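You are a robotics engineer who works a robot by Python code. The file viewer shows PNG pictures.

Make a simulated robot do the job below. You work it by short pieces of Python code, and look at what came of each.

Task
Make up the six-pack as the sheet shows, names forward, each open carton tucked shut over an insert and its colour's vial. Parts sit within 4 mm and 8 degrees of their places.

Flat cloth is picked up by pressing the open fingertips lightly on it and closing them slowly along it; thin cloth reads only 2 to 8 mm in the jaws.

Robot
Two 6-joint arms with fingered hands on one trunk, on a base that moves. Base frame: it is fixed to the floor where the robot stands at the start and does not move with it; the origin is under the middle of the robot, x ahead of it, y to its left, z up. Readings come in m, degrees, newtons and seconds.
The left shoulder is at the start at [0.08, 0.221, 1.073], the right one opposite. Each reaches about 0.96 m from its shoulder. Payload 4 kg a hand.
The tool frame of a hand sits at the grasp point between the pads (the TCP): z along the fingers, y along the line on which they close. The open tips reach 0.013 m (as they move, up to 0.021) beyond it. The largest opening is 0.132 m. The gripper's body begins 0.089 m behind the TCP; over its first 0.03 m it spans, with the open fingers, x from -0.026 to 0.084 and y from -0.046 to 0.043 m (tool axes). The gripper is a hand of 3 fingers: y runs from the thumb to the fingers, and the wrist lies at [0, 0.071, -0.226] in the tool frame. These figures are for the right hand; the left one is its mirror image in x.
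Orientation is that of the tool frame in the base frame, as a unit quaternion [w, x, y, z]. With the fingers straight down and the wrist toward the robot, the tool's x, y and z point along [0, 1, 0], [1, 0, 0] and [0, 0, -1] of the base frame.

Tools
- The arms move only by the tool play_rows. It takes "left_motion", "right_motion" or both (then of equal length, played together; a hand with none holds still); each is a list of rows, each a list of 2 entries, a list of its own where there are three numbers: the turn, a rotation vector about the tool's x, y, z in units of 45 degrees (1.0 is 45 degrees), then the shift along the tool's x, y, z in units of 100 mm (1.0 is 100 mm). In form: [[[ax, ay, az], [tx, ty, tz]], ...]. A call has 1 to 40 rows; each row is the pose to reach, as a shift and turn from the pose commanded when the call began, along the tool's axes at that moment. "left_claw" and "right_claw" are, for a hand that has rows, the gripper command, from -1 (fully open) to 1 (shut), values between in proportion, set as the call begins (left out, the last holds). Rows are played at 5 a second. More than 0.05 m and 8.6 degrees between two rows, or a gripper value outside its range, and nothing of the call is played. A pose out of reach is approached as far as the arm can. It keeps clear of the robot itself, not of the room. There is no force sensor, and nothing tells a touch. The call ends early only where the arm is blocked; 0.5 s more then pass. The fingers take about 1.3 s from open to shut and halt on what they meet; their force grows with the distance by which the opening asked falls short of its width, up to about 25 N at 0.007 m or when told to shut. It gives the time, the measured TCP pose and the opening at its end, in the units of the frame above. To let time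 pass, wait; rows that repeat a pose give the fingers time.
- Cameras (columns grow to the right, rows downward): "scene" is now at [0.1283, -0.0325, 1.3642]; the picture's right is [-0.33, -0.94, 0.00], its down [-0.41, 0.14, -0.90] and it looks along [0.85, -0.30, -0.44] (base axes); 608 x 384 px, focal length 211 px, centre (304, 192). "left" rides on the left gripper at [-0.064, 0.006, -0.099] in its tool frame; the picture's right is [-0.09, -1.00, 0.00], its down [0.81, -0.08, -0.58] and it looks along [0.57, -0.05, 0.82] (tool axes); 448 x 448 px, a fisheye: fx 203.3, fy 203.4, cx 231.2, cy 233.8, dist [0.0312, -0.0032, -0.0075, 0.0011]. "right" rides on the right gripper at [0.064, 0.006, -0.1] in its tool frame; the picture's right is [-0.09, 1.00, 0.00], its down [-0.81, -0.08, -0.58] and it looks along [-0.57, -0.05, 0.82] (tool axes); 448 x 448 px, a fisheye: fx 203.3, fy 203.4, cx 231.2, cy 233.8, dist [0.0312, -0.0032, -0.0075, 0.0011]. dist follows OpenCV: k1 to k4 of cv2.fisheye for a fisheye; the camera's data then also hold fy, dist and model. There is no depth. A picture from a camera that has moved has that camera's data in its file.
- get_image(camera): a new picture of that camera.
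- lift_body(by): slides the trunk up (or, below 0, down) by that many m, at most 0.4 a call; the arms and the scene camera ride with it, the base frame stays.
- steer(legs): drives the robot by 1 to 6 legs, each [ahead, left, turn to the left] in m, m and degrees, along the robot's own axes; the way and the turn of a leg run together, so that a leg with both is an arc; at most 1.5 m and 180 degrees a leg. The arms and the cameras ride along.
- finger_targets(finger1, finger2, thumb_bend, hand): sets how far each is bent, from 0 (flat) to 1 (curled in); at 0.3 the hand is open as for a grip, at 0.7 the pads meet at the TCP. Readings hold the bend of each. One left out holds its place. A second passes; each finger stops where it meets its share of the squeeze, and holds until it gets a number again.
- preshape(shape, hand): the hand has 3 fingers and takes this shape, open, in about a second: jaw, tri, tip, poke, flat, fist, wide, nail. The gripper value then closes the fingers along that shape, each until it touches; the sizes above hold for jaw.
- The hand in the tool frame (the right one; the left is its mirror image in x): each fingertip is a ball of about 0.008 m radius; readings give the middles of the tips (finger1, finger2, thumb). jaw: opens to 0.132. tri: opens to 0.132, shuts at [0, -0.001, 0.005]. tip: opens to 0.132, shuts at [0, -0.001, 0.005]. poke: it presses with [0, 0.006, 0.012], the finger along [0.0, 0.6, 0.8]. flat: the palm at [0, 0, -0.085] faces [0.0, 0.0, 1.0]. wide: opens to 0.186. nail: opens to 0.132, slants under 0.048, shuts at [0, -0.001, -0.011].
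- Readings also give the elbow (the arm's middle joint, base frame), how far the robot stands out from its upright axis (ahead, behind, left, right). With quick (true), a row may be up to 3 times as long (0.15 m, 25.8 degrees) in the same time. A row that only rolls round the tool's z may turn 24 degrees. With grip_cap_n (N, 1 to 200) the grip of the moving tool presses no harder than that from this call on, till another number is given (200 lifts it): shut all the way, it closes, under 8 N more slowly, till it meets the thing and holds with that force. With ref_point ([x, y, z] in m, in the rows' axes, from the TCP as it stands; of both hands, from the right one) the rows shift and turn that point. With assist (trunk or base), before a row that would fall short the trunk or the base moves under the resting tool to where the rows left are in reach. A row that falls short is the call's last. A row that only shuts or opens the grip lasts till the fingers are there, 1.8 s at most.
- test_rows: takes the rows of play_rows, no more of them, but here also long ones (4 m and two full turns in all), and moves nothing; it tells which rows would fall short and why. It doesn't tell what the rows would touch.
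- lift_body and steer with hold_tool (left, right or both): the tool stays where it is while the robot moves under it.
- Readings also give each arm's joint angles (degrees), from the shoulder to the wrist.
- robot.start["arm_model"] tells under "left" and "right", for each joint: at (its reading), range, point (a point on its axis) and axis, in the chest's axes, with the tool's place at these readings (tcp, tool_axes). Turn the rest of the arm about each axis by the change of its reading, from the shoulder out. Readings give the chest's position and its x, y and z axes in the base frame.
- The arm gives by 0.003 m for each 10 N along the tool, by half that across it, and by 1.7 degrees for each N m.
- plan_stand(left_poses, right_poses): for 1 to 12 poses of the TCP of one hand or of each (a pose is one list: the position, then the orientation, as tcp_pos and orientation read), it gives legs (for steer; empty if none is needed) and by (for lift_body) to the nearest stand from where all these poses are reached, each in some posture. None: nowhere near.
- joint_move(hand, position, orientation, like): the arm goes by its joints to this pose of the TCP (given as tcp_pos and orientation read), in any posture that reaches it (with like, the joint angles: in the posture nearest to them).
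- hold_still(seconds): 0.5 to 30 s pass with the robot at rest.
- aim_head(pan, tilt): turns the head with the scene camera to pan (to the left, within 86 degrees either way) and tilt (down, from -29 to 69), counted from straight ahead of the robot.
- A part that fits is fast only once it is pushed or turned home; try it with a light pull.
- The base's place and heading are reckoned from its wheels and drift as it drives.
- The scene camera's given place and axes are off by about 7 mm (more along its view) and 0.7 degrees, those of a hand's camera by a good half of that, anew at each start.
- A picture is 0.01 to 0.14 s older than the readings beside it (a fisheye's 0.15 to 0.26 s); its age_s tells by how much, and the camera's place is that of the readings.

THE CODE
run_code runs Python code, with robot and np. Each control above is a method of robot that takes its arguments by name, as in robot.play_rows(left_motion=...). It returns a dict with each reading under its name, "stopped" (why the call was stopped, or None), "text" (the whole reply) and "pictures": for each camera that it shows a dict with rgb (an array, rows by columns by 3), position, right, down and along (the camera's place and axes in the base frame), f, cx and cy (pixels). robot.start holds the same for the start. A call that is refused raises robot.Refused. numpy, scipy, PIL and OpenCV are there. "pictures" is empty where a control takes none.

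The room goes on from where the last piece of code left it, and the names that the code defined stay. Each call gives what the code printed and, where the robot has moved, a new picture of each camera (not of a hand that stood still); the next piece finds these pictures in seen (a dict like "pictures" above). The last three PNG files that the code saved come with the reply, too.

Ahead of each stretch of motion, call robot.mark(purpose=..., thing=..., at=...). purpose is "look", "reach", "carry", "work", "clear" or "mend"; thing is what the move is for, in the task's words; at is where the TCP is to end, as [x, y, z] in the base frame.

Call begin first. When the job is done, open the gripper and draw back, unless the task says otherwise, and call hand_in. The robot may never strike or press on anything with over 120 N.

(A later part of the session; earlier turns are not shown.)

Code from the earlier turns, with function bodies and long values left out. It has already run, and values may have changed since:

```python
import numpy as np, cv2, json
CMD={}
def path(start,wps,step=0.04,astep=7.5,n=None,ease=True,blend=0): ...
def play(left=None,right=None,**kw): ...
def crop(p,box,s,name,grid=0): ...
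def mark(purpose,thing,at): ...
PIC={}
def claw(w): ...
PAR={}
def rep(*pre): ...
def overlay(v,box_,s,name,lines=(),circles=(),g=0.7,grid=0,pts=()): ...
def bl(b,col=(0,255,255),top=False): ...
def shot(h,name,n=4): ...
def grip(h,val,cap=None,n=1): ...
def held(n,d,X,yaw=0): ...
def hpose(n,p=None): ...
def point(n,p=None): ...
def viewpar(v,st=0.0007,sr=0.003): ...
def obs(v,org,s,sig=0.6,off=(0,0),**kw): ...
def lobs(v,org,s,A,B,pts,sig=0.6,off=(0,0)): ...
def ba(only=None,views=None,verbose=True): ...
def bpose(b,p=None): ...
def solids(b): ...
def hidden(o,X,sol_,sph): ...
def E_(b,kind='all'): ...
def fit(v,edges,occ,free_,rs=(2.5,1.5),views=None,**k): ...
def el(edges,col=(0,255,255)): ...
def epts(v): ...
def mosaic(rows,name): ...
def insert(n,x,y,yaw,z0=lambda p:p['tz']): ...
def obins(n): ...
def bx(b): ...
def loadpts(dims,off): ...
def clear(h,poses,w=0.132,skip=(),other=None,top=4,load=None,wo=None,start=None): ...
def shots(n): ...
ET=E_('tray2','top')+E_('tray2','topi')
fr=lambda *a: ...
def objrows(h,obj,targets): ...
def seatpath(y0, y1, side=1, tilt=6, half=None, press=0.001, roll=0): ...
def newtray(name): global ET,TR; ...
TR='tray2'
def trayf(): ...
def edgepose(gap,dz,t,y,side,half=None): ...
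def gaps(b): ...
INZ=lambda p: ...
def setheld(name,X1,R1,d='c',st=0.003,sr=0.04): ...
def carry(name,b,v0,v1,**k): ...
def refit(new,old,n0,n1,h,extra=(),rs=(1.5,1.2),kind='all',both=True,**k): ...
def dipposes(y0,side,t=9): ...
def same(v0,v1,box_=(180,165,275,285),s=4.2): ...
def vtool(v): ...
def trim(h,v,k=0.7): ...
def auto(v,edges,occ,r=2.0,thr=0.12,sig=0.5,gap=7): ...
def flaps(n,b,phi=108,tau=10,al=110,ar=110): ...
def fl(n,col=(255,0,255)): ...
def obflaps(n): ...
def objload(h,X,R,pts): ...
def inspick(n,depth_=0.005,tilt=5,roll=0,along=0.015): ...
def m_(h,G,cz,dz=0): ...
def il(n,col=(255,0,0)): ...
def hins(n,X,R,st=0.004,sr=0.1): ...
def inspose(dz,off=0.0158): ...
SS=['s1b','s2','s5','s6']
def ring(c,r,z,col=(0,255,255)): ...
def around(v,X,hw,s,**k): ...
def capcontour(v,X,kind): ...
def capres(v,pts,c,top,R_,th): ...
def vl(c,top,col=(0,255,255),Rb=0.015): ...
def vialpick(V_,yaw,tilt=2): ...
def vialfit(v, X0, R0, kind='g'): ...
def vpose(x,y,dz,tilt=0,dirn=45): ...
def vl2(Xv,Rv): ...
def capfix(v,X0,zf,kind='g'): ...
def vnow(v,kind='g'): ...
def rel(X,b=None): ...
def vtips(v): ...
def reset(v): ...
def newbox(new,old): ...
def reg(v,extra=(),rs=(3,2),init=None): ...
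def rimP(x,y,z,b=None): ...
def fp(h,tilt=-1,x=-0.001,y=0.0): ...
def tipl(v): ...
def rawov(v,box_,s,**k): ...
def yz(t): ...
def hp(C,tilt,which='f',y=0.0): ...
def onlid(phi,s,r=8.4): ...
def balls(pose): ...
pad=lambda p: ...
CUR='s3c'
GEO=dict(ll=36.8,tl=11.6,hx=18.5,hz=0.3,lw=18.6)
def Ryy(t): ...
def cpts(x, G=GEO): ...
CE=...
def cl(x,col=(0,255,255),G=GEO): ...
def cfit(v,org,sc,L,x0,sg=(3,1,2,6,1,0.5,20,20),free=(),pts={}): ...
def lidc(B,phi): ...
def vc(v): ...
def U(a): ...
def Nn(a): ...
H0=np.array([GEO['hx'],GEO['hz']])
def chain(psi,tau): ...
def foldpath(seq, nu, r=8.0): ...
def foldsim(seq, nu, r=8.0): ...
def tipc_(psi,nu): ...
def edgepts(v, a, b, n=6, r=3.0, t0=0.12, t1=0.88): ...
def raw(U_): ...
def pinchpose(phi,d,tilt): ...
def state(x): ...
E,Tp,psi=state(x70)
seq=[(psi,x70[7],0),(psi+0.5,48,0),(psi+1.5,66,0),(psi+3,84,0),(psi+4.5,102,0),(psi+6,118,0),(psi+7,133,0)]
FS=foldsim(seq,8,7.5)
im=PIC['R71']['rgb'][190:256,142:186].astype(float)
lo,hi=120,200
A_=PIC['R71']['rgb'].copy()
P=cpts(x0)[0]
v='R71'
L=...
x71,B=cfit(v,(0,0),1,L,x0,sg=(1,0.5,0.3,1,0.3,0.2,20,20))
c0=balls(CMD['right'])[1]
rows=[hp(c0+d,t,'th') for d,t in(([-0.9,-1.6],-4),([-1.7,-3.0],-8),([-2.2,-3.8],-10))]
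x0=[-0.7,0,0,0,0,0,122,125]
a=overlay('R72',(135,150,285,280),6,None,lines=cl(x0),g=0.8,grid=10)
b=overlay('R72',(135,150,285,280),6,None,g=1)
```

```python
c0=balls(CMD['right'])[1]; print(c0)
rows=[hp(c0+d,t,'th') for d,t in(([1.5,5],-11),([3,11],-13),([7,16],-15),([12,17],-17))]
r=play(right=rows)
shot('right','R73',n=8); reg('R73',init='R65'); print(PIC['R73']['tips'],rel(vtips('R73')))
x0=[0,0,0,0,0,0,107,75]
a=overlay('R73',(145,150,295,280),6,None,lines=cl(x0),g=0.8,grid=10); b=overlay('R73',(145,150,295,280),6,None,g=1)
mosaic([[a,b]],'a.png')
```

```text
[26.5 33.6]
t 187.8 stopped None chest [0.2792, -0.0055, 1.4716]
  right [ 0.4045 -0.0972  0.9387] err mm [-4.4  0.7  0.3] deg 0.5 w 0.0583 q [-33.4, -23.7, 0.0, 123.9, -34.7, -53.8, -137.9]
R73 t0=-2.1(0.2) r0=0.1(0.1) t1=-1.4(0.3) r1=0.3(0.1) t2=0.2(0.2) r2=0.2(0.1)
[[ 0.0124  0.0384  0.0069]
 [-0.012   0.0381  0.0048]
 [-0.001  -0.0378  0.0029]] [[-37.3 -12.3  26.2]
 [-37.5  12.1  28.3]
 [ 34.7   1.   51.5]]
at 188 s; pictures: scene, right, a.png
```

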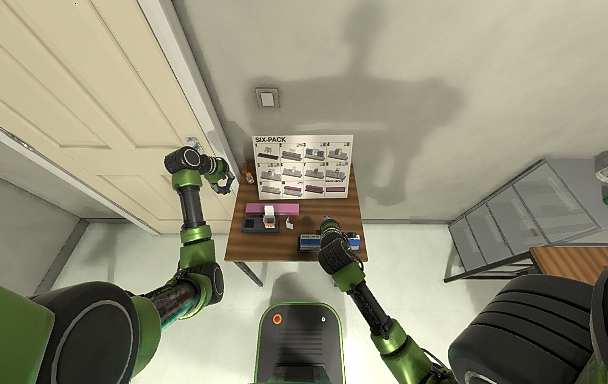

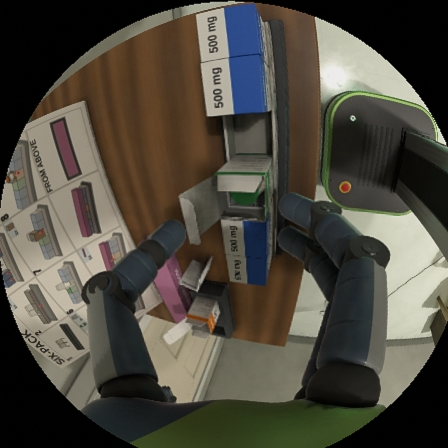

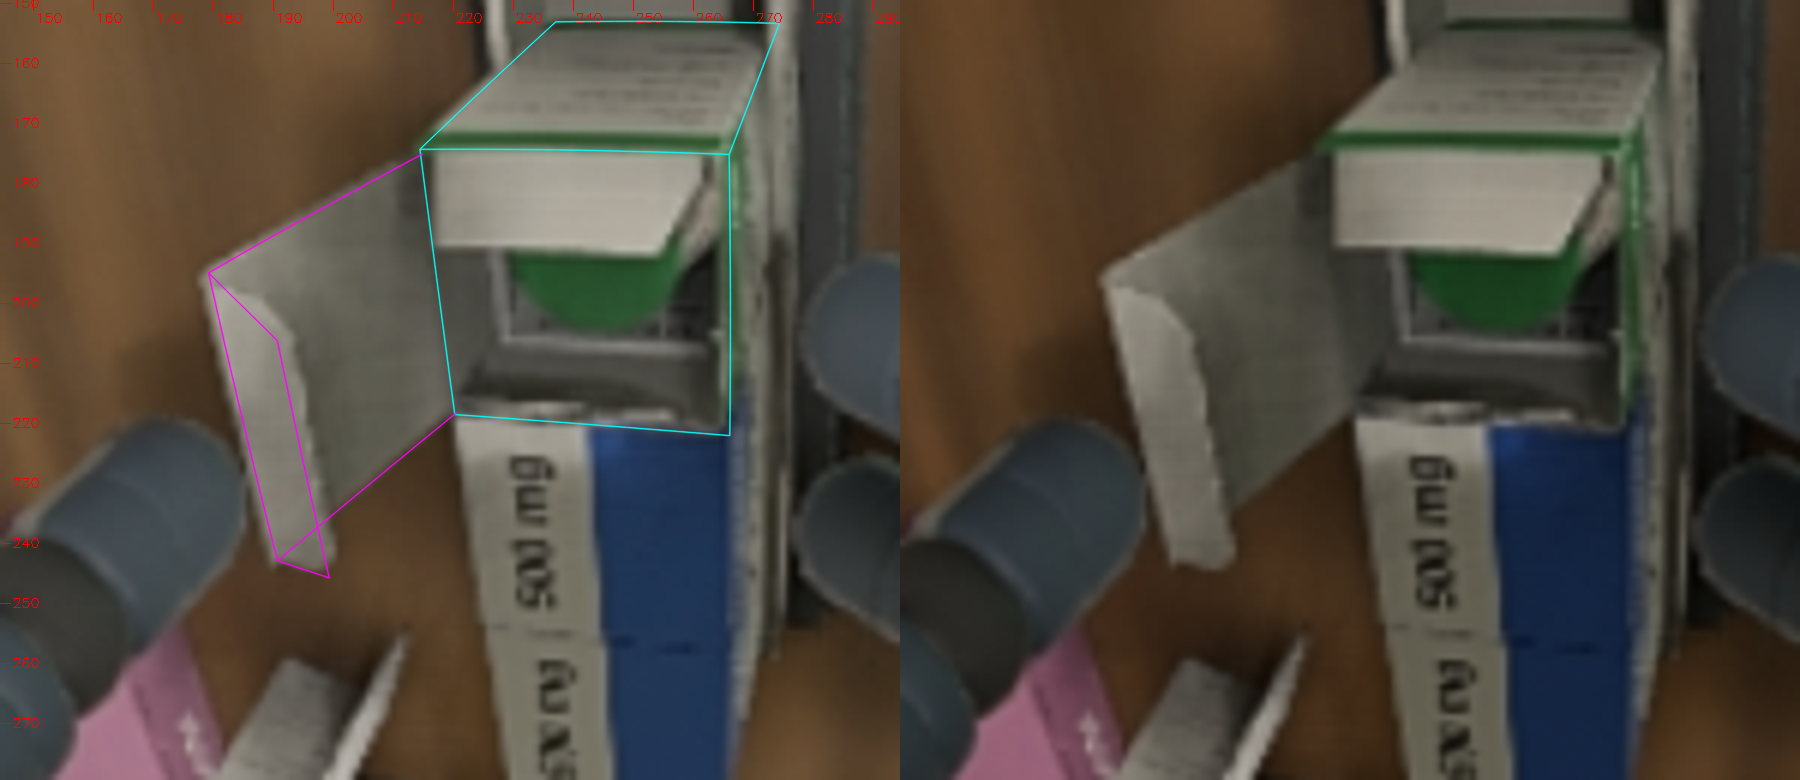

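```python
GEO.update(tw=17.8)
_cp=cpts
def cpts(x,G=GEO):
    P,O,R=_cp(x,G); f=np.radians(x[6]); g=f-np.radians(x[7])
    for b,sy in(('L',1),('R',-1)):
        e=np.array([G['hx'],sy*G['tw'],G['hz']])+G['ll']*np.array([-np.cos(f),0,np.sin(f)])
        P['n'+b]=O+R@e/1000; P['m'+b]=O+R@(e+7.5*np.array([-np.cos(g),0,np.sin(g)]))/1000
    return P,O,R
CE=[e for e in CE if e not in(('eR','tR'),('eL','tL'))]+[('nR','mR'),('mR','tR'),('nL','mL'),('mL','tL')]
crop(PIC['R73'],(172,186,212,252),16,'b.png',grid=5)
for v,x0,tt in(('R73',[0,0,0,0,0,0,107.5,85],(0.1,0.9)),('R72',[-0.7,0,0,0,0,0,122,100],(0.03,0.3))):
    P=cpts(x0)[0]
    L={'hR-eR':raw(edgepts(v,P['hR'],P['eR'],t0=0.3,t1=0.9)),'hL-eL':raw(edgepts(v,P['hL'],P['eL'],n=4,t0=0.15,t1=0.5)),'eR-eL':raw(edgepts(v,P['eR'],P['eL'],n=4,t0=0.08,t1=tt[1])),'FRT-BRT':raw(edgepts(v,P['FRT'],P['BRT'],r=1.6)),
    'tR-tL':raw(edgepts(v,P['tR'],P['tL'],n=5,t0=tt[0],t1=tt[1]))+raw(edgepts(v,P['tR'],P['tL'],n=1,t0=0.93,t1=0.93))}
    if v=='R73': L['nL-mL']=raw(edgepts(v,P['nL'],P['mL'],n=3,t0=0.3,t1=0.8)); L['nR-mR']=raw(edgepts(v,P['nR'],P['mR'],n=3,t0=0.5,t1=0.9,r=2))
    for fr_ in((),('tl',)):
        x,B=cfit(v,(0,0),1,L,x0,sg=(1,0.5,0.3,1,0.3,0.2,20,20),free=fr_)
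    globals()['x'+v[1:]]=x
mosaic([[overlay('R73',(172,186,212,252),14,None,lines=cl(x73),g=0.9),overlay('R72',(142,190,192,256),14,None,lines=cl(x72),g=0.9)]],'a.png')
```

```text
dx=1.0(0.4) dy=0.0(0.2) dz=-0.0(0.3) pitch=0.5(0.8) yaw=0.0(0.2) roll=-0.1(0.2) phi=106.4(1.2) tau=85.3(1.7) {}
balls in carton frame [[-38.4, -12.5, 25.9], [-38.8, 11.9, 28.0], [33.3, 1.1, 51.9]]
dx=0.9(0.5) dy=0.0(0.2) dz=-0.1(0.3) pitch=0.5(0.8) yaw=0.0(0.2) roll=-0.1(0.2) phi=106.4(1.2) tau=85.0(2.7) tl=12.3(0.7) {}
balls in carton frame [[-38.4, -12.5, 25.9], [-38.8, 11.9, 28.0], [33.3, 1.1, 51.9]]
dx=-0.6(0.5) dy=-0.1(0.2) dz=0.1(0.3) pitch=-0.2(0.8) yaw=0.1(0.3) roll=0.0(0.2) phi=122.4(1.8) tau=101.1(2.3) {'tR-tL': [0.1, 0.0, 0.3, 0.4, -2.0, 0.2]}
balls in carton frame [[-45.7, -11.3, 21.6], [-45.8, 13.1, 23.8], [33.3, 0.8, 37.6]]
dx=-0.6(0.5) dy=-0.1(0.2) dz=0.1(0.3) pitch=-0.2(0.8) yaw=0.1(0.3) roll=0.0(0.2) phi=122.4(1.8) tau=101.1(4.0) tl=12.2(1.0) {'tR-tL': [0.1, 0.0, 0.3, 0.4, -2.0, 0.2]}
balls in carton frame [[-45.7, -11.3, 21.6], [-45.8, 13.1, 23.8], [33.3, 0.8, 37.6]]
at 188 s; pictures: b.png, a.png
```

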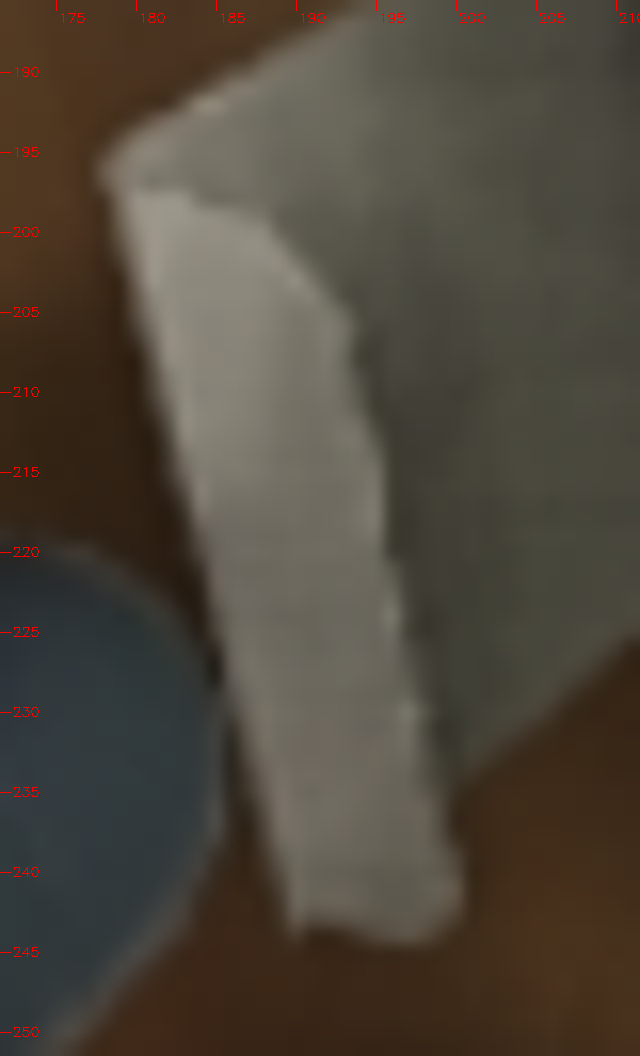

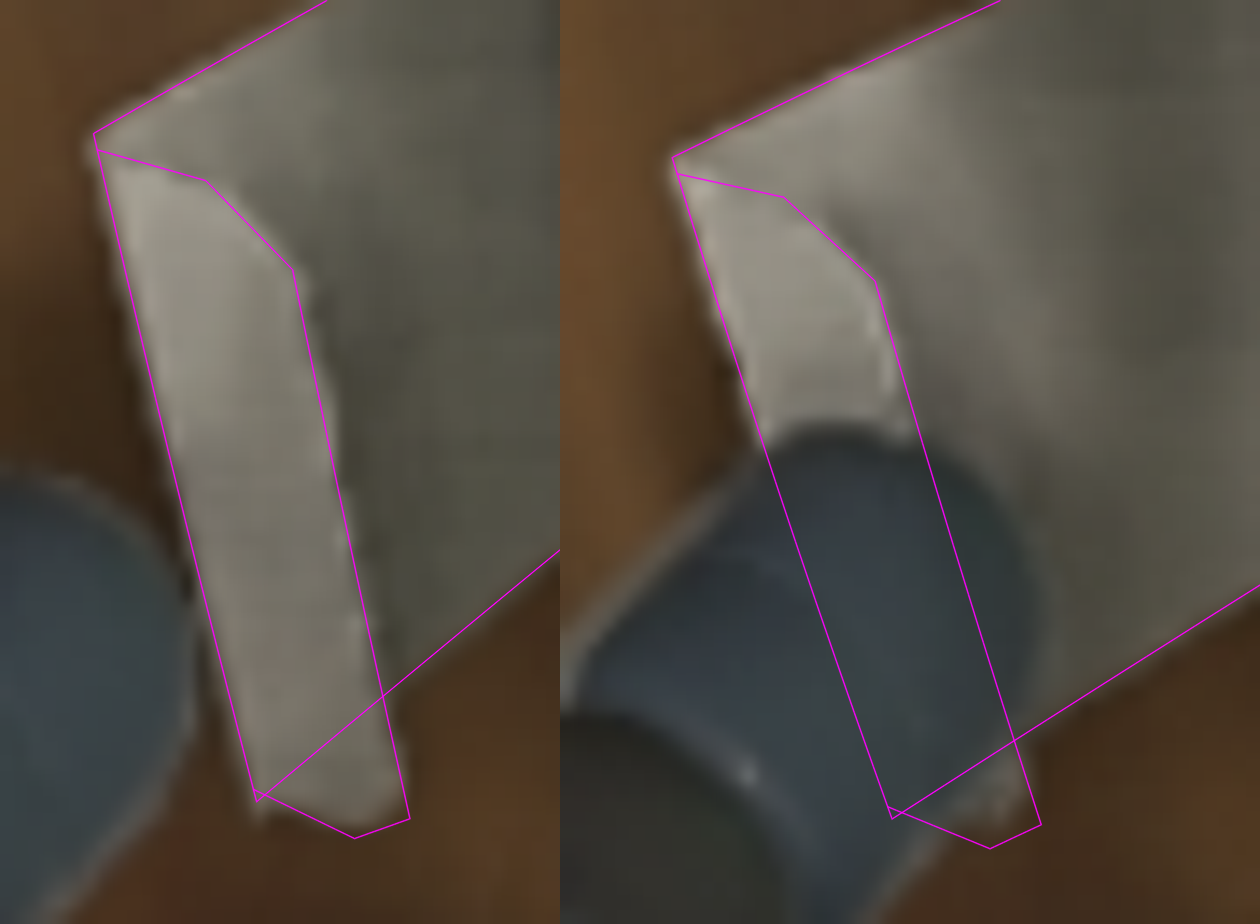

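```python
trim('right','R73',0.5)
Wd=0.017
TIP={'f':np.array([0.0177,0.0056]),'th':np.array([-0.0170,0.0038])}
def swing(phis,na,r=7.4,tilts=None):
    # ball on the crease corner with its normal fixed (Nn(na)), then rolling on the lid
    out=[]
    for ph in phis:
        if ph>=na: out.append(H0+GEO['ll']*U(ph)+r*Nn(na))
        else: out.append(H0+(GEO['ll']-r*np.radians(na-ph))*U(ph)+r*Nn(ph))
    return out
TL=-18
phis=[108,98,86,74,62,51,42,37,35]
SW=swing(phis,64)
f0,t0=balls(CMD['right']); print(f0,t0)
P,T=CMD['right']; g=hp([41,50],TL,'th')
rows=path((P,T),[g],n=4)+[hp([41.5,44.5],TL,'th'),hp(SW[0]+[2.5,1.5],TL,'th')]+[hp(c,TL,'th') for c in SW]
for ph,q in zip([106]*6+phis,rows):
    f,th=balls(q); E=H0+36.8*U(ph); print(ph,f,th,'tip gap',round(np.linalg.norm(f-(E+12*U(ph-86)))-8,1))
clear('right',rows,w=Wd)
mark('work','lid of the green carton',rows[-1][0])
r=play(right=rows,right_claw=claw(Wd),grip_cap_n=200)
shot('right','R74',n=8); reg('R74',init='R65'); print(PIC['R74']['tips'],rel(vtips('R74')))
x0=[0,0,0,0,0,0,35,86]
a=overlay('R74',(165,150,295,280),7,None,lines=cl(x0),g=0.8,grid=10,circles=vc('R74')); b=overlay('R74',(165,150,295,280),7,None,g=0.8)
mosaic([[a,b]],'a.png')
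```

```text
trim right [-2.4  0.1 -0. ] [-0.06  0.6   0.2 ]
[-16.5  33.2] [16.2 44.9]
106 [-11.5  34. ] [21.2 46. ] tip gap 21.4
106 [-3.1 35.5] [29.4 47.6] tip gap 12.9
106 [ 5.2 37. ] [37.7 49.3] tip gap 4.5
106 [ 8.6 37.6] [41. 50.] tip gap 1.0
106 [ 9.1 32.1] [41.5 44.5] tip gap 3.3
106 [ 6.6 27.6] [39. 40.] tip gap 8.3
108 [ 4.1 26.1] [36.5 38.5] tip gap 12.1
98 [-2.2 27.6] [30.3 40. ] tip gap 10.3
86 [-9.9 27.8] [22.6 40.3] tip gap 8.6
74 [-17.4  26.5] [15.  38.9] tip gap 7.5
62 [-24.6  23.6] [ 7.9 36. ] tip gap 7.5
51 [-30.3  19.8] [ 2.1 32.3] tip gap 8.0
42 [-34.2  16.1] [-1.8 28.5] tip gap 8.7
37 [-36.1  13.8] [-3.7 26.3] tip gap 9.3
35 [-36.8  12.9] [-4.3 25.3] tip gap 9.6
right rows 15 step 0.008 0.4 margin 24 dq 2 | s3c 14mm r14 f; s2 15mm r14 f; s1b 42mm r14 f; s5 47mm r14 f
t 191.1 stopped None chest [0.279, -0.0053, 1.4717]
  right [ 0.3853 -0.0966  0.9207] err mm [-1.9  1.3  2.2] deg 0.4 w 0.0173 q [-36.9, -26.8, 0.0, 122.3, -40.3, -51.5, -130.4]
R74 t0=-1.1(0.3) r0=0.0(0.1) t1=-0.9(0.3) r1=-0.1(0.1) t2=1.5(0.2) r2=-0.3(0.1)
[[ 0.0123  0.0162  0.0051]
 [-0.0126  0.0157  0.0049]
 [ 0.     -0.0193  0.0042]] [[-35.8 -11.7  14.4]
 [-35.4  13.2  14.7]
 [ -2.3   0.6  26.2]]
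at 191 s; pictures: scene, right, a.png
```

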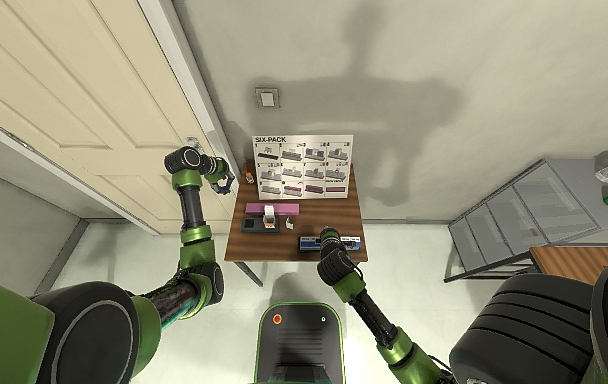

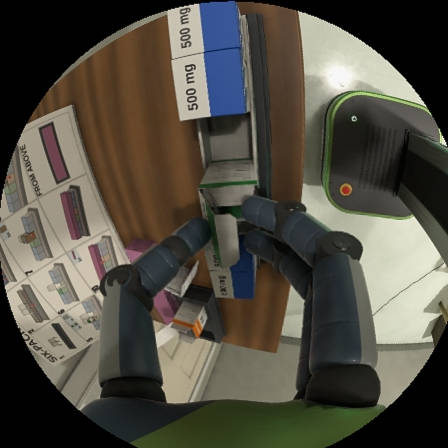

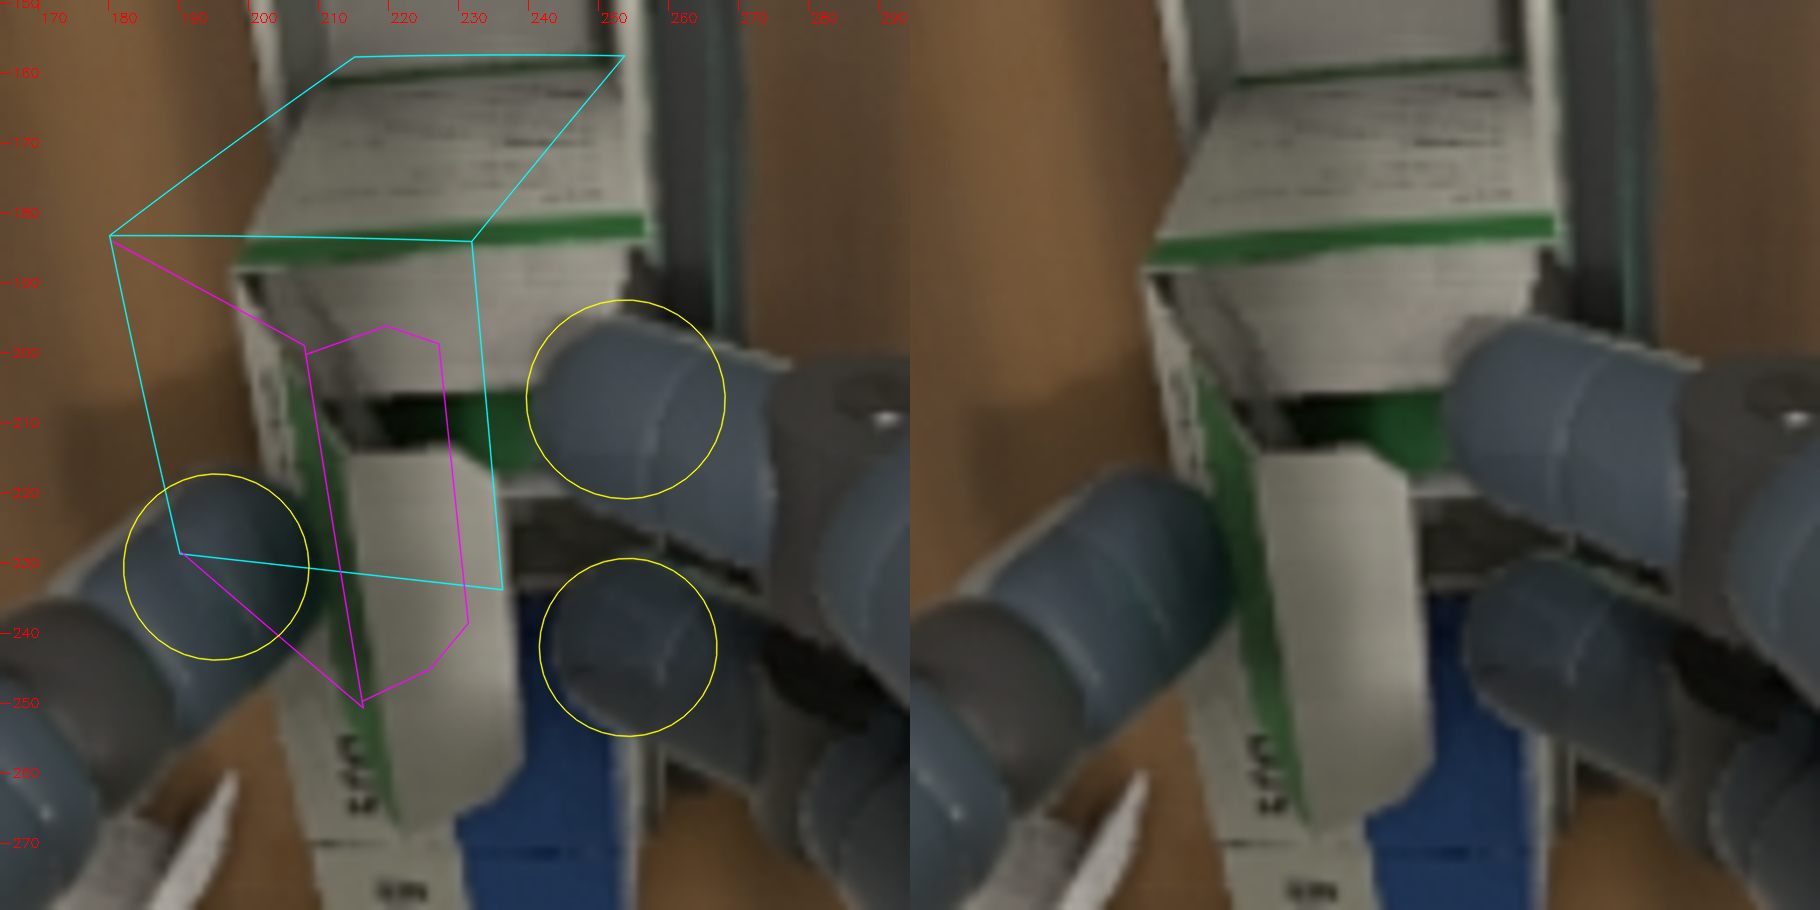

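```python
GEO.update(tw=17.3,tl=11.8)
reset('R74')
for k in range(3): PAR[f'R74.t{k}']=PAR[f'R73.t{k}']*0.6; PAR[f'R74.r{k}']=0
auto('R74',E_('table','top')+E_('nest','top'),[TR,CUR]+SS,r=2.5); ba(only=fr(),views=['R74'],verbose=False); rep('R74')
L74={'FRT-BRT':[(300,263),(450,250),(620,239)],'hR-hL':[(236,290),(252,380),(268,455)],'eL-eR':[(350,460),(372,640),(398,815)],'tL-tR':[(497,490),(510,620),(524,750)],
 'nR-mR':[(370,453),(450,449)],'BRT-BRB':[(318,92),(280,165),(248,232)],'FRB-BRB':[(340,74),(470,64),(600,56)],'FRT-FRB':[(612,70),(628,140),(642,205)]}
x74,B=cfit('R74',(165,150),7,L74,[-15,0,4,-12,0,0,70,86],sg=(5,1,4,8,1,0.5,20,4),pts={'FRT':(646,238),'BRT':(233,268),'eL':(402,830)})
print('thumb s,r',lidc(B[2],x74[6]),'finger',lidc(B[0],x74[6]),rel(vtips('R74')))
L=[e for b in SS for e in bl(b)[:4]]+el(ET)+el(E_('table','top'))+el(E_('nest','top'))
a=overlay('R74',(150,0,310,330),4.5,None,lines=L+cl(x74),g=0.6); b=overlay('R74',(150,0,310,330),4.5,None,g=0.6)
mosaic([[a,b]],'a.png')
```

```text
R74 t0=-1.1(0.4) r0=0.2(0.1) t1=-0.4(0.6) r1=-0.0(0.1) t2=0.2(0.4) r2=-0.1(0.1)
dx=-16.2(0.2) dy=0.1(0.2) dz=1.8(0.5) pitch=-15.0(0.3) yaw=-0.2(0.4) roll=-0.3(0.2) phi=67.8(0.5) tau=92.1(2.8) {'eL-eR': [1.0, 0.2, -0.0], 'tL-tR': [-1.0, -0.6, -0.1], 'nR-mR': [-0.7, 1.8]}
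balls in carton frame [[-15.8, -12.8, 18.4], [-15.5, 12.1, 18.7], [19.5, -0.3, 21.1]]
thumb s,r [18.9  8.8] finger [ 29.7 -25. ] [[-36.4 -12.3  15.6]
 [-35.9  12.6  15.8]
 [ -2.8  -0.1  27.2]]
at 191 s; pictures: a.png
```

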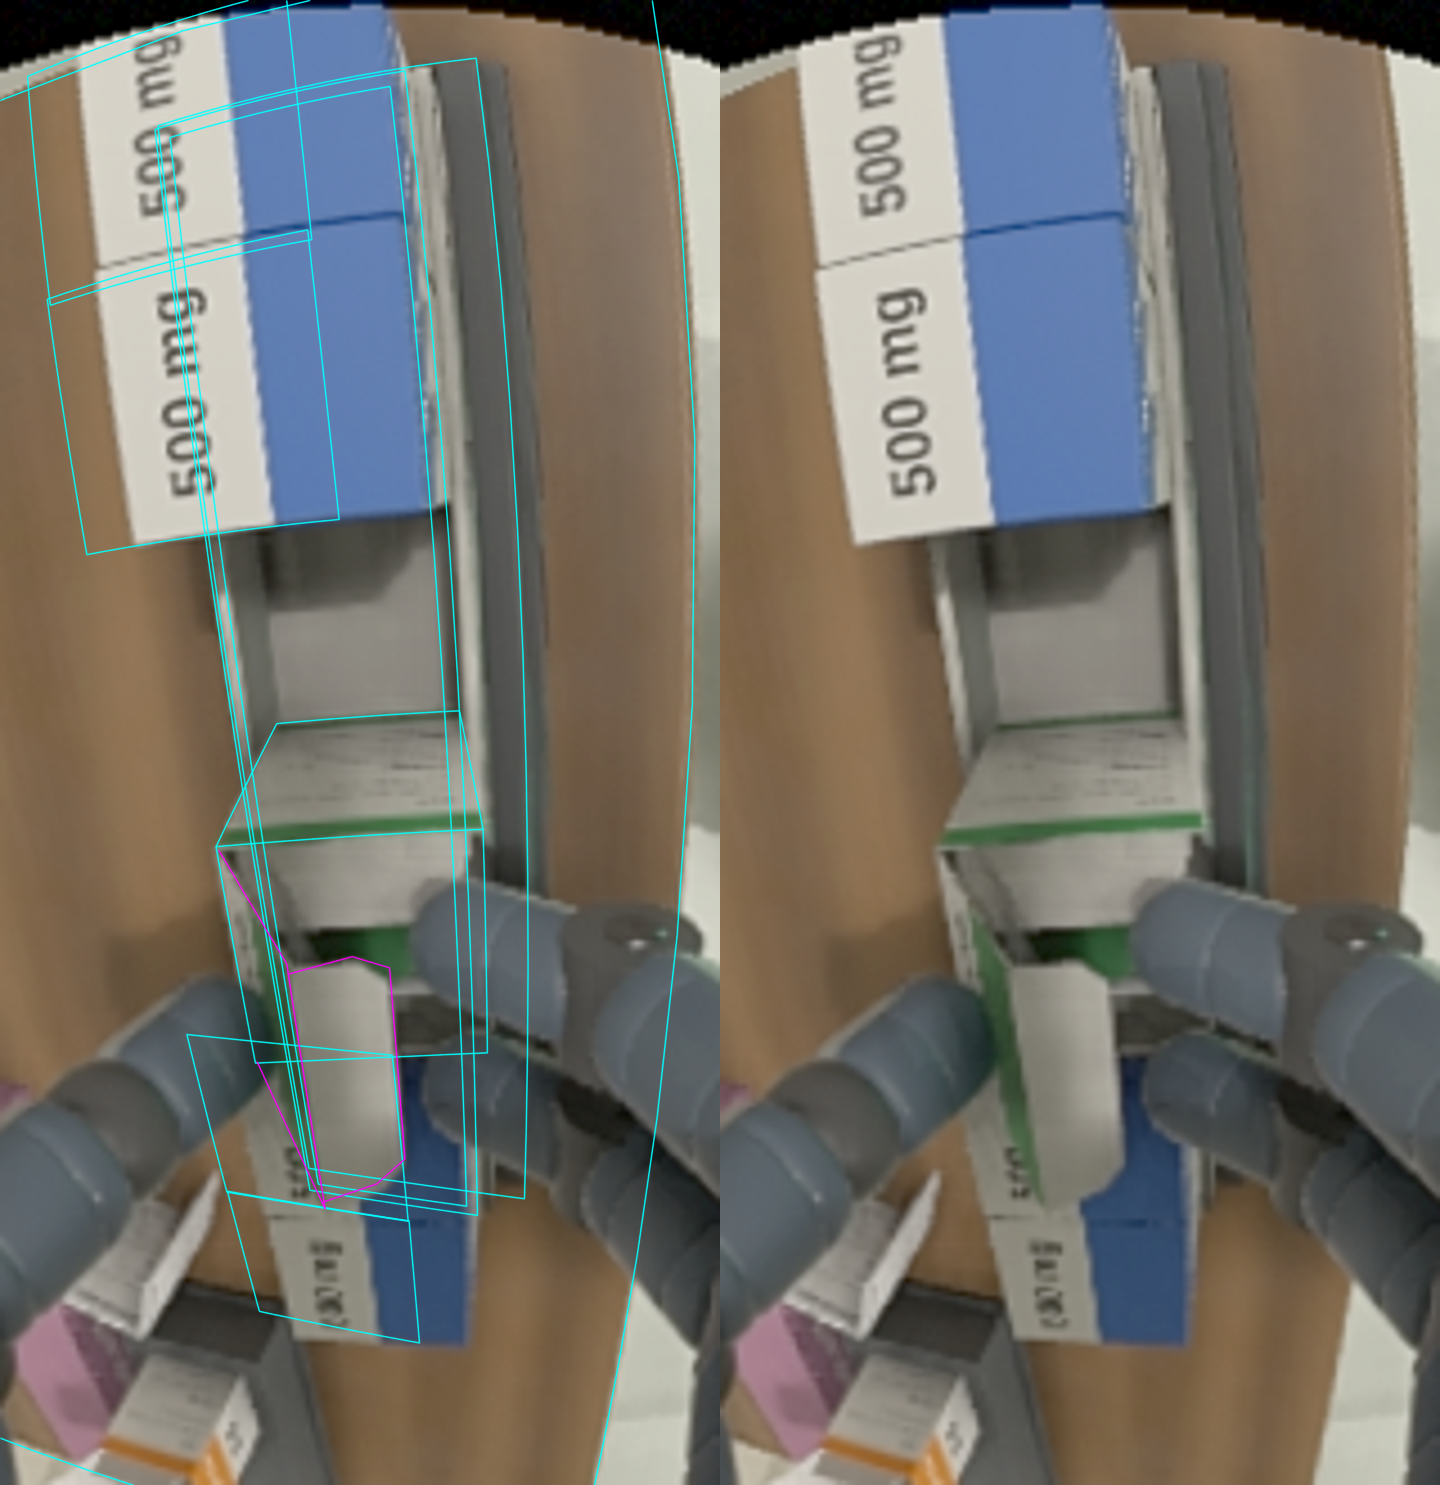

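```python
TIP={'f':np.array([0.0168,0.0050]),'th':np.array([-0.0184,0.0042])}
c0=balls(CMD['right'])[1]; act=np.array([-3.6,27.0]); print(c0)
pts_=[(-0.5,26.2),(4,25),(8.5,24),(12.5,23.5),(17,24.5),(22,28),(25.5,34),(26.5,41),(25,47),(22,49)]
k=np.clip(np.arange(1,11)/5,0,1)
rows=[hp(np.array(p_)+(c0-act)*(1-kk),TL,'th') for p_,kk in zip(pts_,k)]
mark('mend','tray and green carton',rows[-1][0])
r=play(right=rows)
shot('right','R75',n=8); reg('R75',init='R73'); print(PIC['R75']['tips'],rel(vtips('R75')))
x0=[0,0,0,0,0,0,85,88]
a=overlay('R75',(165,150,295,280),7,None,lines=cl(x0)+[e for b in SS for e in bl(b)[:4]],g=0.8,grid=10); b=overlay('R75',(165,150,295,280),7,None,g=0.8)
mosaic([[a,b]],'a.png')
```

```text
[-2.9 25.4]
t 193.6 stopped None chest [0.2792, -0.0055, 1.4716]
  right [ 0.4092 -0.0968  0.9433] err mm [-2.9  1.1  1.2] deg 0.5 w 0.0177 q [-33.2, -23.5, 0.0, 124.0, -35.2, -53.3, -137.9]
R75 t0=-2.5(0.2) r0=0.2(0.1) t1=0.4(0.3) r1=0.1(0.1) t2=1.7(0.2) r2=-0.1(0.1)
[[ 0.0123  0.0162  0.0051]
 [-0.0121  0.0174  0.0053]
 [ 0.0008 -0.018   0.0039]] [[-10.7 -11.7  36.5]
 [-11.8  12.7  35.9]
 [ 21.5  -0.2  48. ]]
at 194 s; pictures: scene, right, a.png
```

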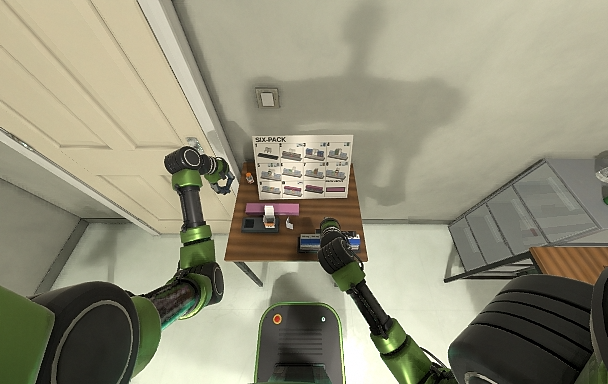

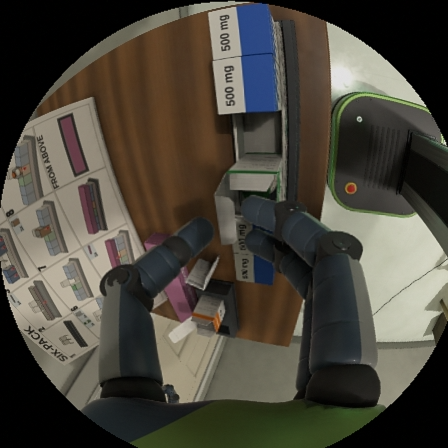

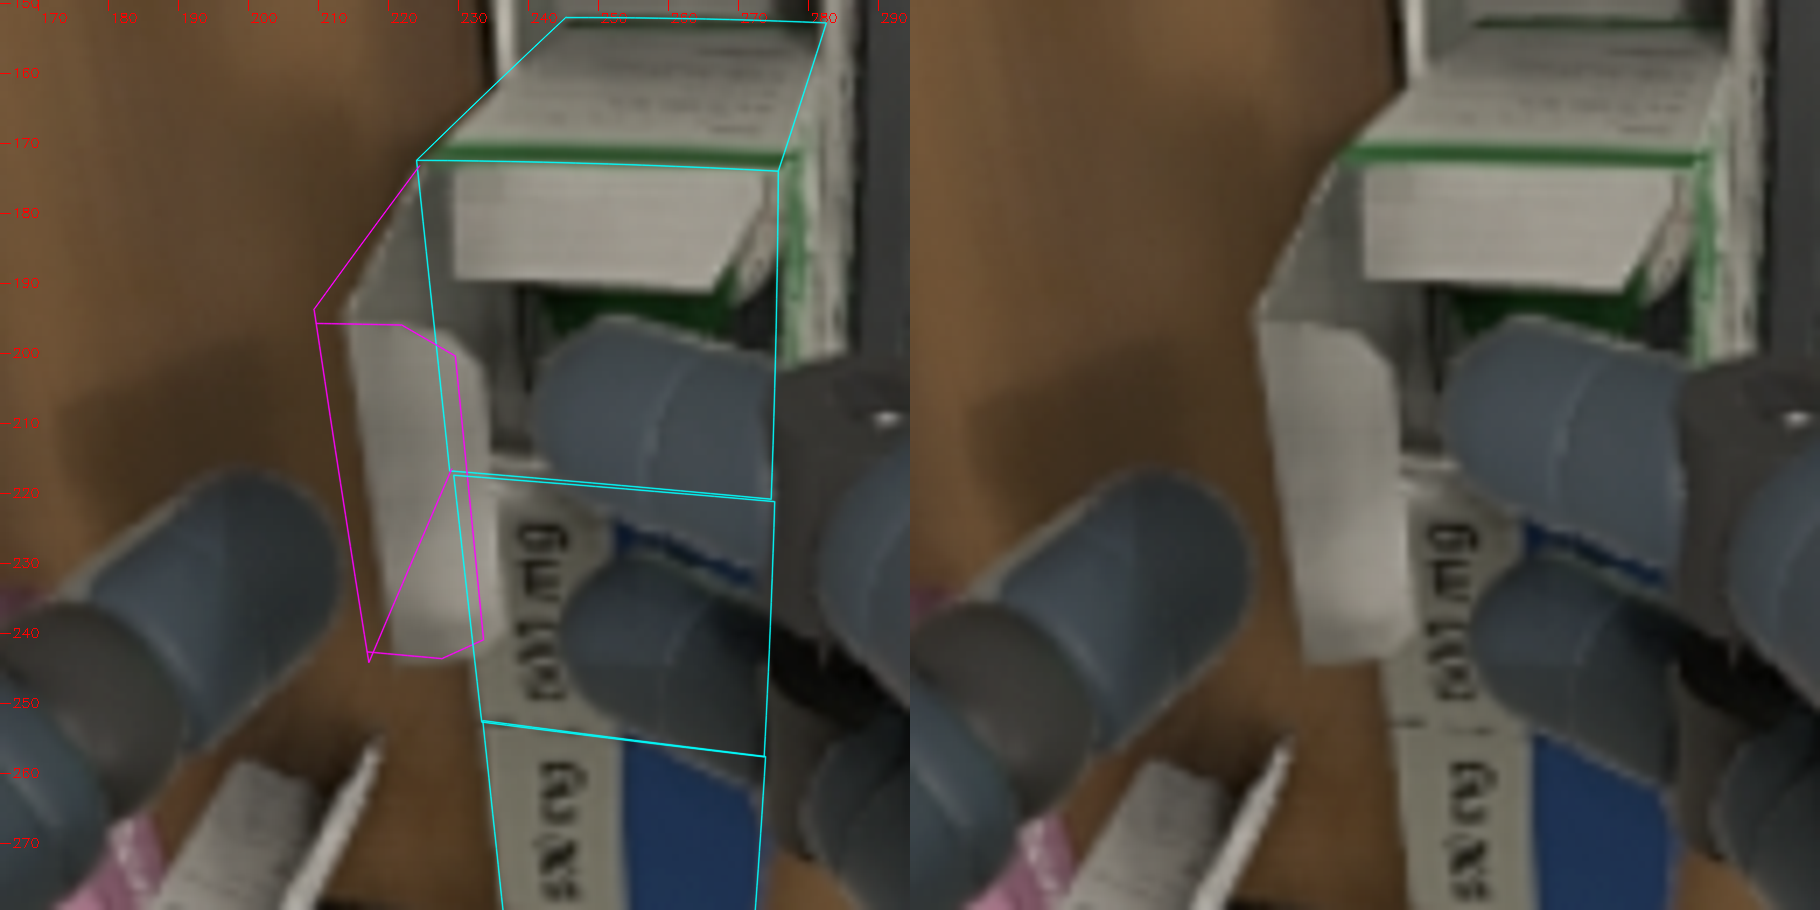

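```python
def autofit(v,x0,spec,sg=(1.5,0.5,0.3,1.5,0.3,0.2,20,20),it=2,**k):
    x=np.array(x0,float)
    for i in range(it):
        P=cpts(x)[0]; L={}
        for e,(t0,t1,n,r_) in spec.items():
            a,b=e.strip().split('-'); L.setdefault(e.strip(),[]).extend(raw(edgepts(v,P[a],P[b],n=n,t0=t0,t1=t1,r=r_ if i==0 else min(r_,2))))
        x,B=cfit(v,(0,0),1,L,x if i==0 else np.r_[x0[:6],x[6:]],sg=sg,**k)
    return x,B
x75,B=autofit('R75',[-1,0,0,0,0,0,82,88],{'hR-eR':(0.3,0.9,5,3),'eR-eL':(0.1,0.9,6,3),'tR-tL':(0.1,0.9,6,3),'FRT-BRT':(0.1,0.9,5,1.6),'BRT-BRB':(0.1,0.6,3,2)})
print(rel(vtips('R75')),balls(CMD['right']),balls(vtool('R75')))
trim('right','R75',0.6)
cx=np.array([x75[0],0])
phis=[83,77,70,63,56,50]
SW=[c+cx for c in swing(phis,25)]
rows=[hp(SW[0]+[1.5,2.5],TL,'th')]+[hp(c,TL,'th') for c in SW]
mark('work','lid of the green carton',rows[-1][0])
r=play(right=rows)
shot('right','R76',n=8); reg('R76',init='R75'); print(PIC['R76']['tips'],rel(vtips('R76')))
x0=[-1,0,0,0,0,0,50,88]
a=overlay('R76',(165,150,295,280),7,None,lines=cl(x0)+[e for b in SS for e in bl(b)[:4]],g=0.8,grid=10); b=overlay('R76',(165,150,295,280),7,None,g=0.8)
mosaic([[a,b]],'a.png')
```

```text
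dx=-0.2(0.4) dy=0.2(0.2) dz=0.0(0.3) pitch=-0.4(0.9) yaw=0.2(0.3) roll=0.0(0.2) phi=81.4(1.1) tau=76.9(2.5) {}
balls in carton frame [[-10.3, -11.9, 36.6], [-11.4, 12.5, 36.0], [22.0, -0.3, 47.8]]
dx=-0.2(0.4) dy=0.2(0.2) dz=0.0(0.3) pitch=-0.3(0.9) yaw=0.2(0.3) roll=0.0(0.2) phi=81.4(1.1) tau=77.6(2.5) {}
balls in carton frame [[-10.3, -11.9, 36.5], [-11.4, 12.5, 35.9], [22.0, -0.4, 47.8]]
[[-10.7 -11.7  36.5]
 [-11.8  12.7  35.9]
 [ 21.5  -0.2  48. ]] [array([-11.2,  37.4]), array([22., 49.])] [array([-11.3,  36.4]), array([22. , 47.8])]
trim right [-0.   0.6 -1.1] [-0.13  0.39  0.23]
t 195.6 stopped None chest [0.2792, -0.0055, 1.4716]
  right [ 0.3856 -0.0978  0.928 ] err mm [-2.2  0.1 -0.3] deg 0.5 w 0.0165 q [-36.7, -26.8, 0.0, 123.7, -39.4, -52.5, -131.8]
R76 t0=-2.0(0.3) r0=0.1(0.1) t1=-1.8(0.3) r1=-0.1(0.1) t2=2.2(0.2) r2=-0.1(0.1)
[[ 0.0123  0.0162  0.0051]
 [-0.0121  0.0174  0.0053]
 [ 0.0002 -0.0186  0.0051]] [[-33.8 -12.6  22.8]
 [-34.8  11.8  22.2]
 [ -0.6  -0.6  33.5]]
at 196 s; pictures: scene, right, a.png
```

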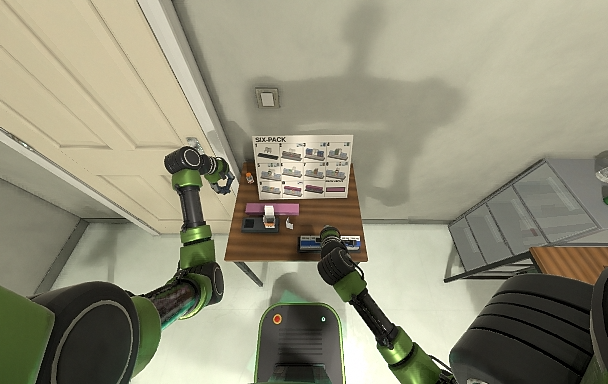

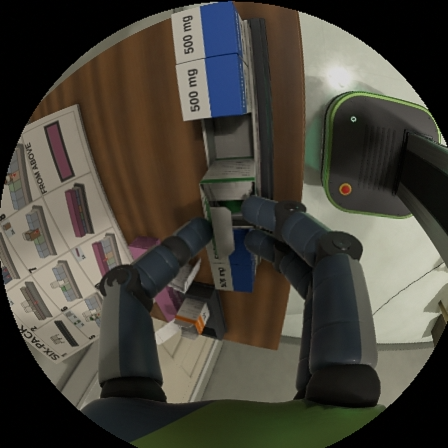

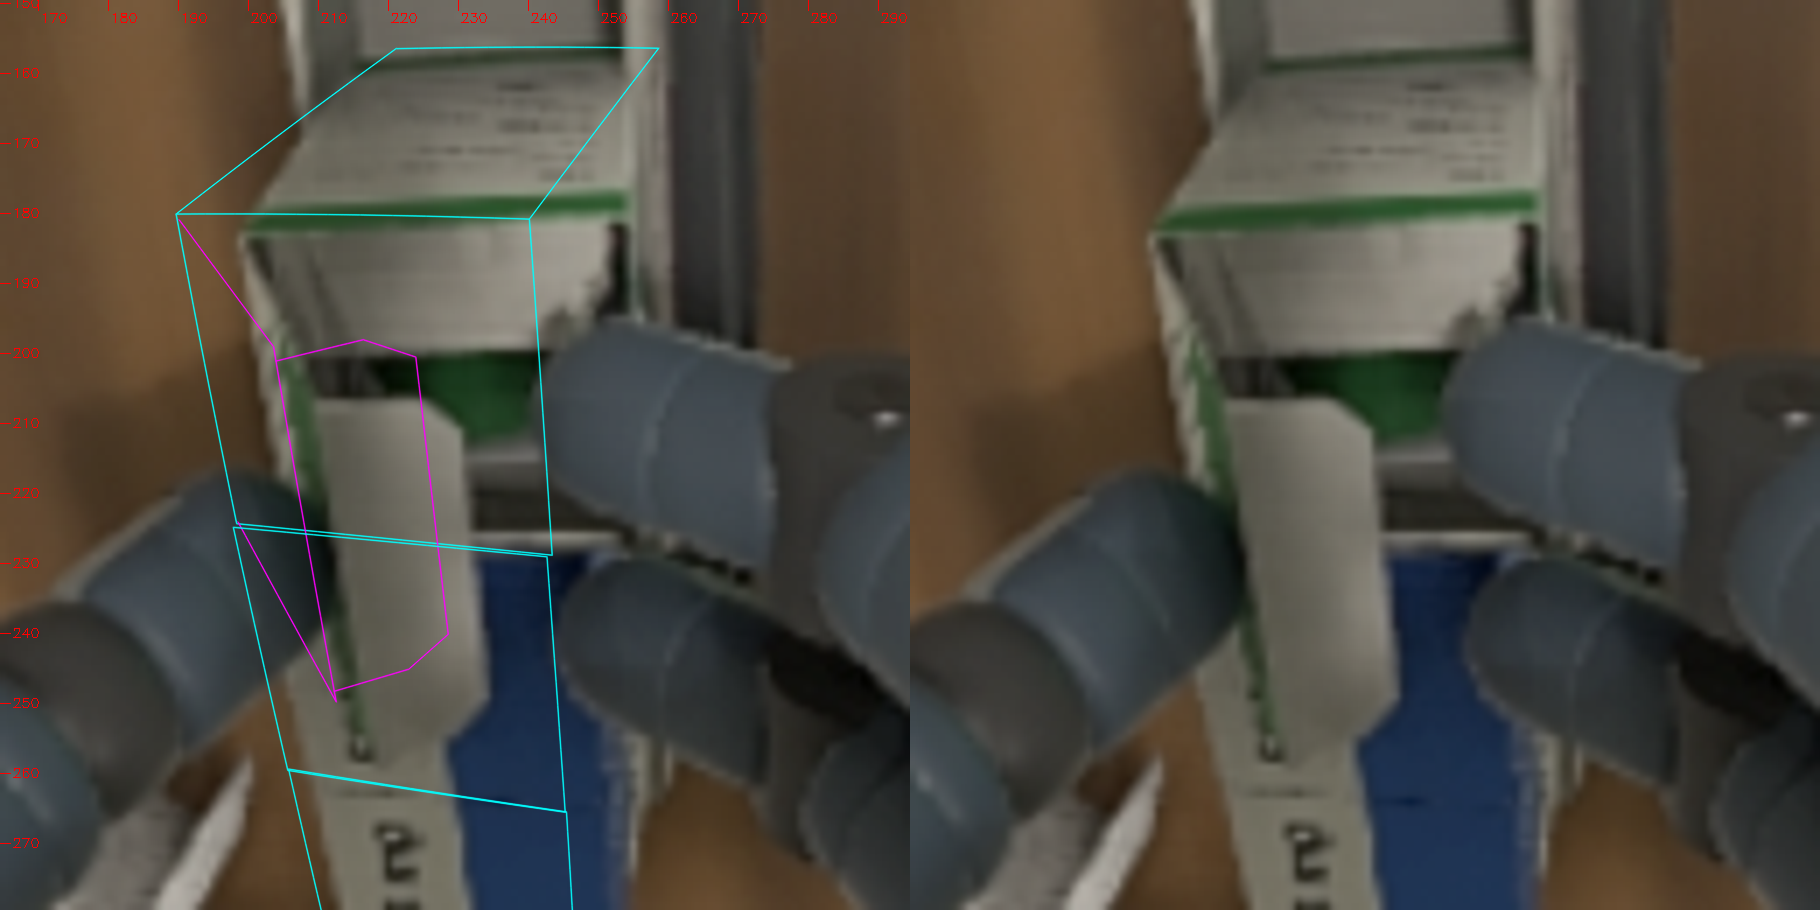

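```python
TIP={'f':np.array([0.0175,0.0052]),'th':np.array([-0.0177,0.0045])}
f0=balls(CMD['right'])[0]; print(f0)
pl=[(-31,22.5,0),(-26,22,0.5),(-20,22,1.5),(-12,22,3),(-6,21,4),(-3.5,18,4.5)]
rows=[hp((x,z),TL,'f',y=y/1000) for x,z,y in pl]
mark('mend','side flaps of the green carton',hp((-3,6),TL,'f')[0])
r=play(right=rows)
shot('right','R77',n=8); reg('R77',init='R75'); print(PIC['R77']['tips'],rel(vtips('R77')))
x0=[0,0,0,0,0,0,82,80]
a=overlay('R77',(185,150,315,280),7,None,lines=cl(x0)+[e for b in SS for e in bl(b)[:4]],g=0.8,grid=10); b=overlay('R77',(185,150,315,280),7,None,g=0.7)
mosaic([[a,b]],'a.png')
shot('left','L77',n=8); reg('L77')
mosaic([[around('L77',rimP(0,0,0.01),22,18),around('L77',rimP(0,0,0.01),22,18,lines=cl(x0))]],'b.png')
```

```text
[-36.   23.2]
t 197.2 stopped None chest [0.2793, -0.0055, 1.4716]
  right [ 0.4188 -0.0916  0.9221] err mm [-1.5  1.8 -1. ] deg 0.2 w 0.0177 q [-33.1, -22.2, 0.0, 119.5, -36.9, -50.5, -135.5]
R77 t0=-1.5(0.2) r0=0.1(0.1) t1=-0.4(0.3) r1=0.3(0.1) t2=-0.4(0.1) r2=-0.5(0.1)
[[ 0.0123  0.0162  0.0051]
 [-0.0121  0.0174  0.0053]
 [ 0.0003 -0.0183  0.0044]] [[-2.7 -7.7 18.9]
 [-4.  16.7 18.3]
 [29.8  4.5 30.3]]
L77 t0=0.2(0.6) r0=0.1(0.1) t1=0.5(0.6) r1=-0.0(0.1) t2=1.2(0.5) r2=0.3(0.1)
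at 197 s; pictures: scene, right, a.png, b.png
```

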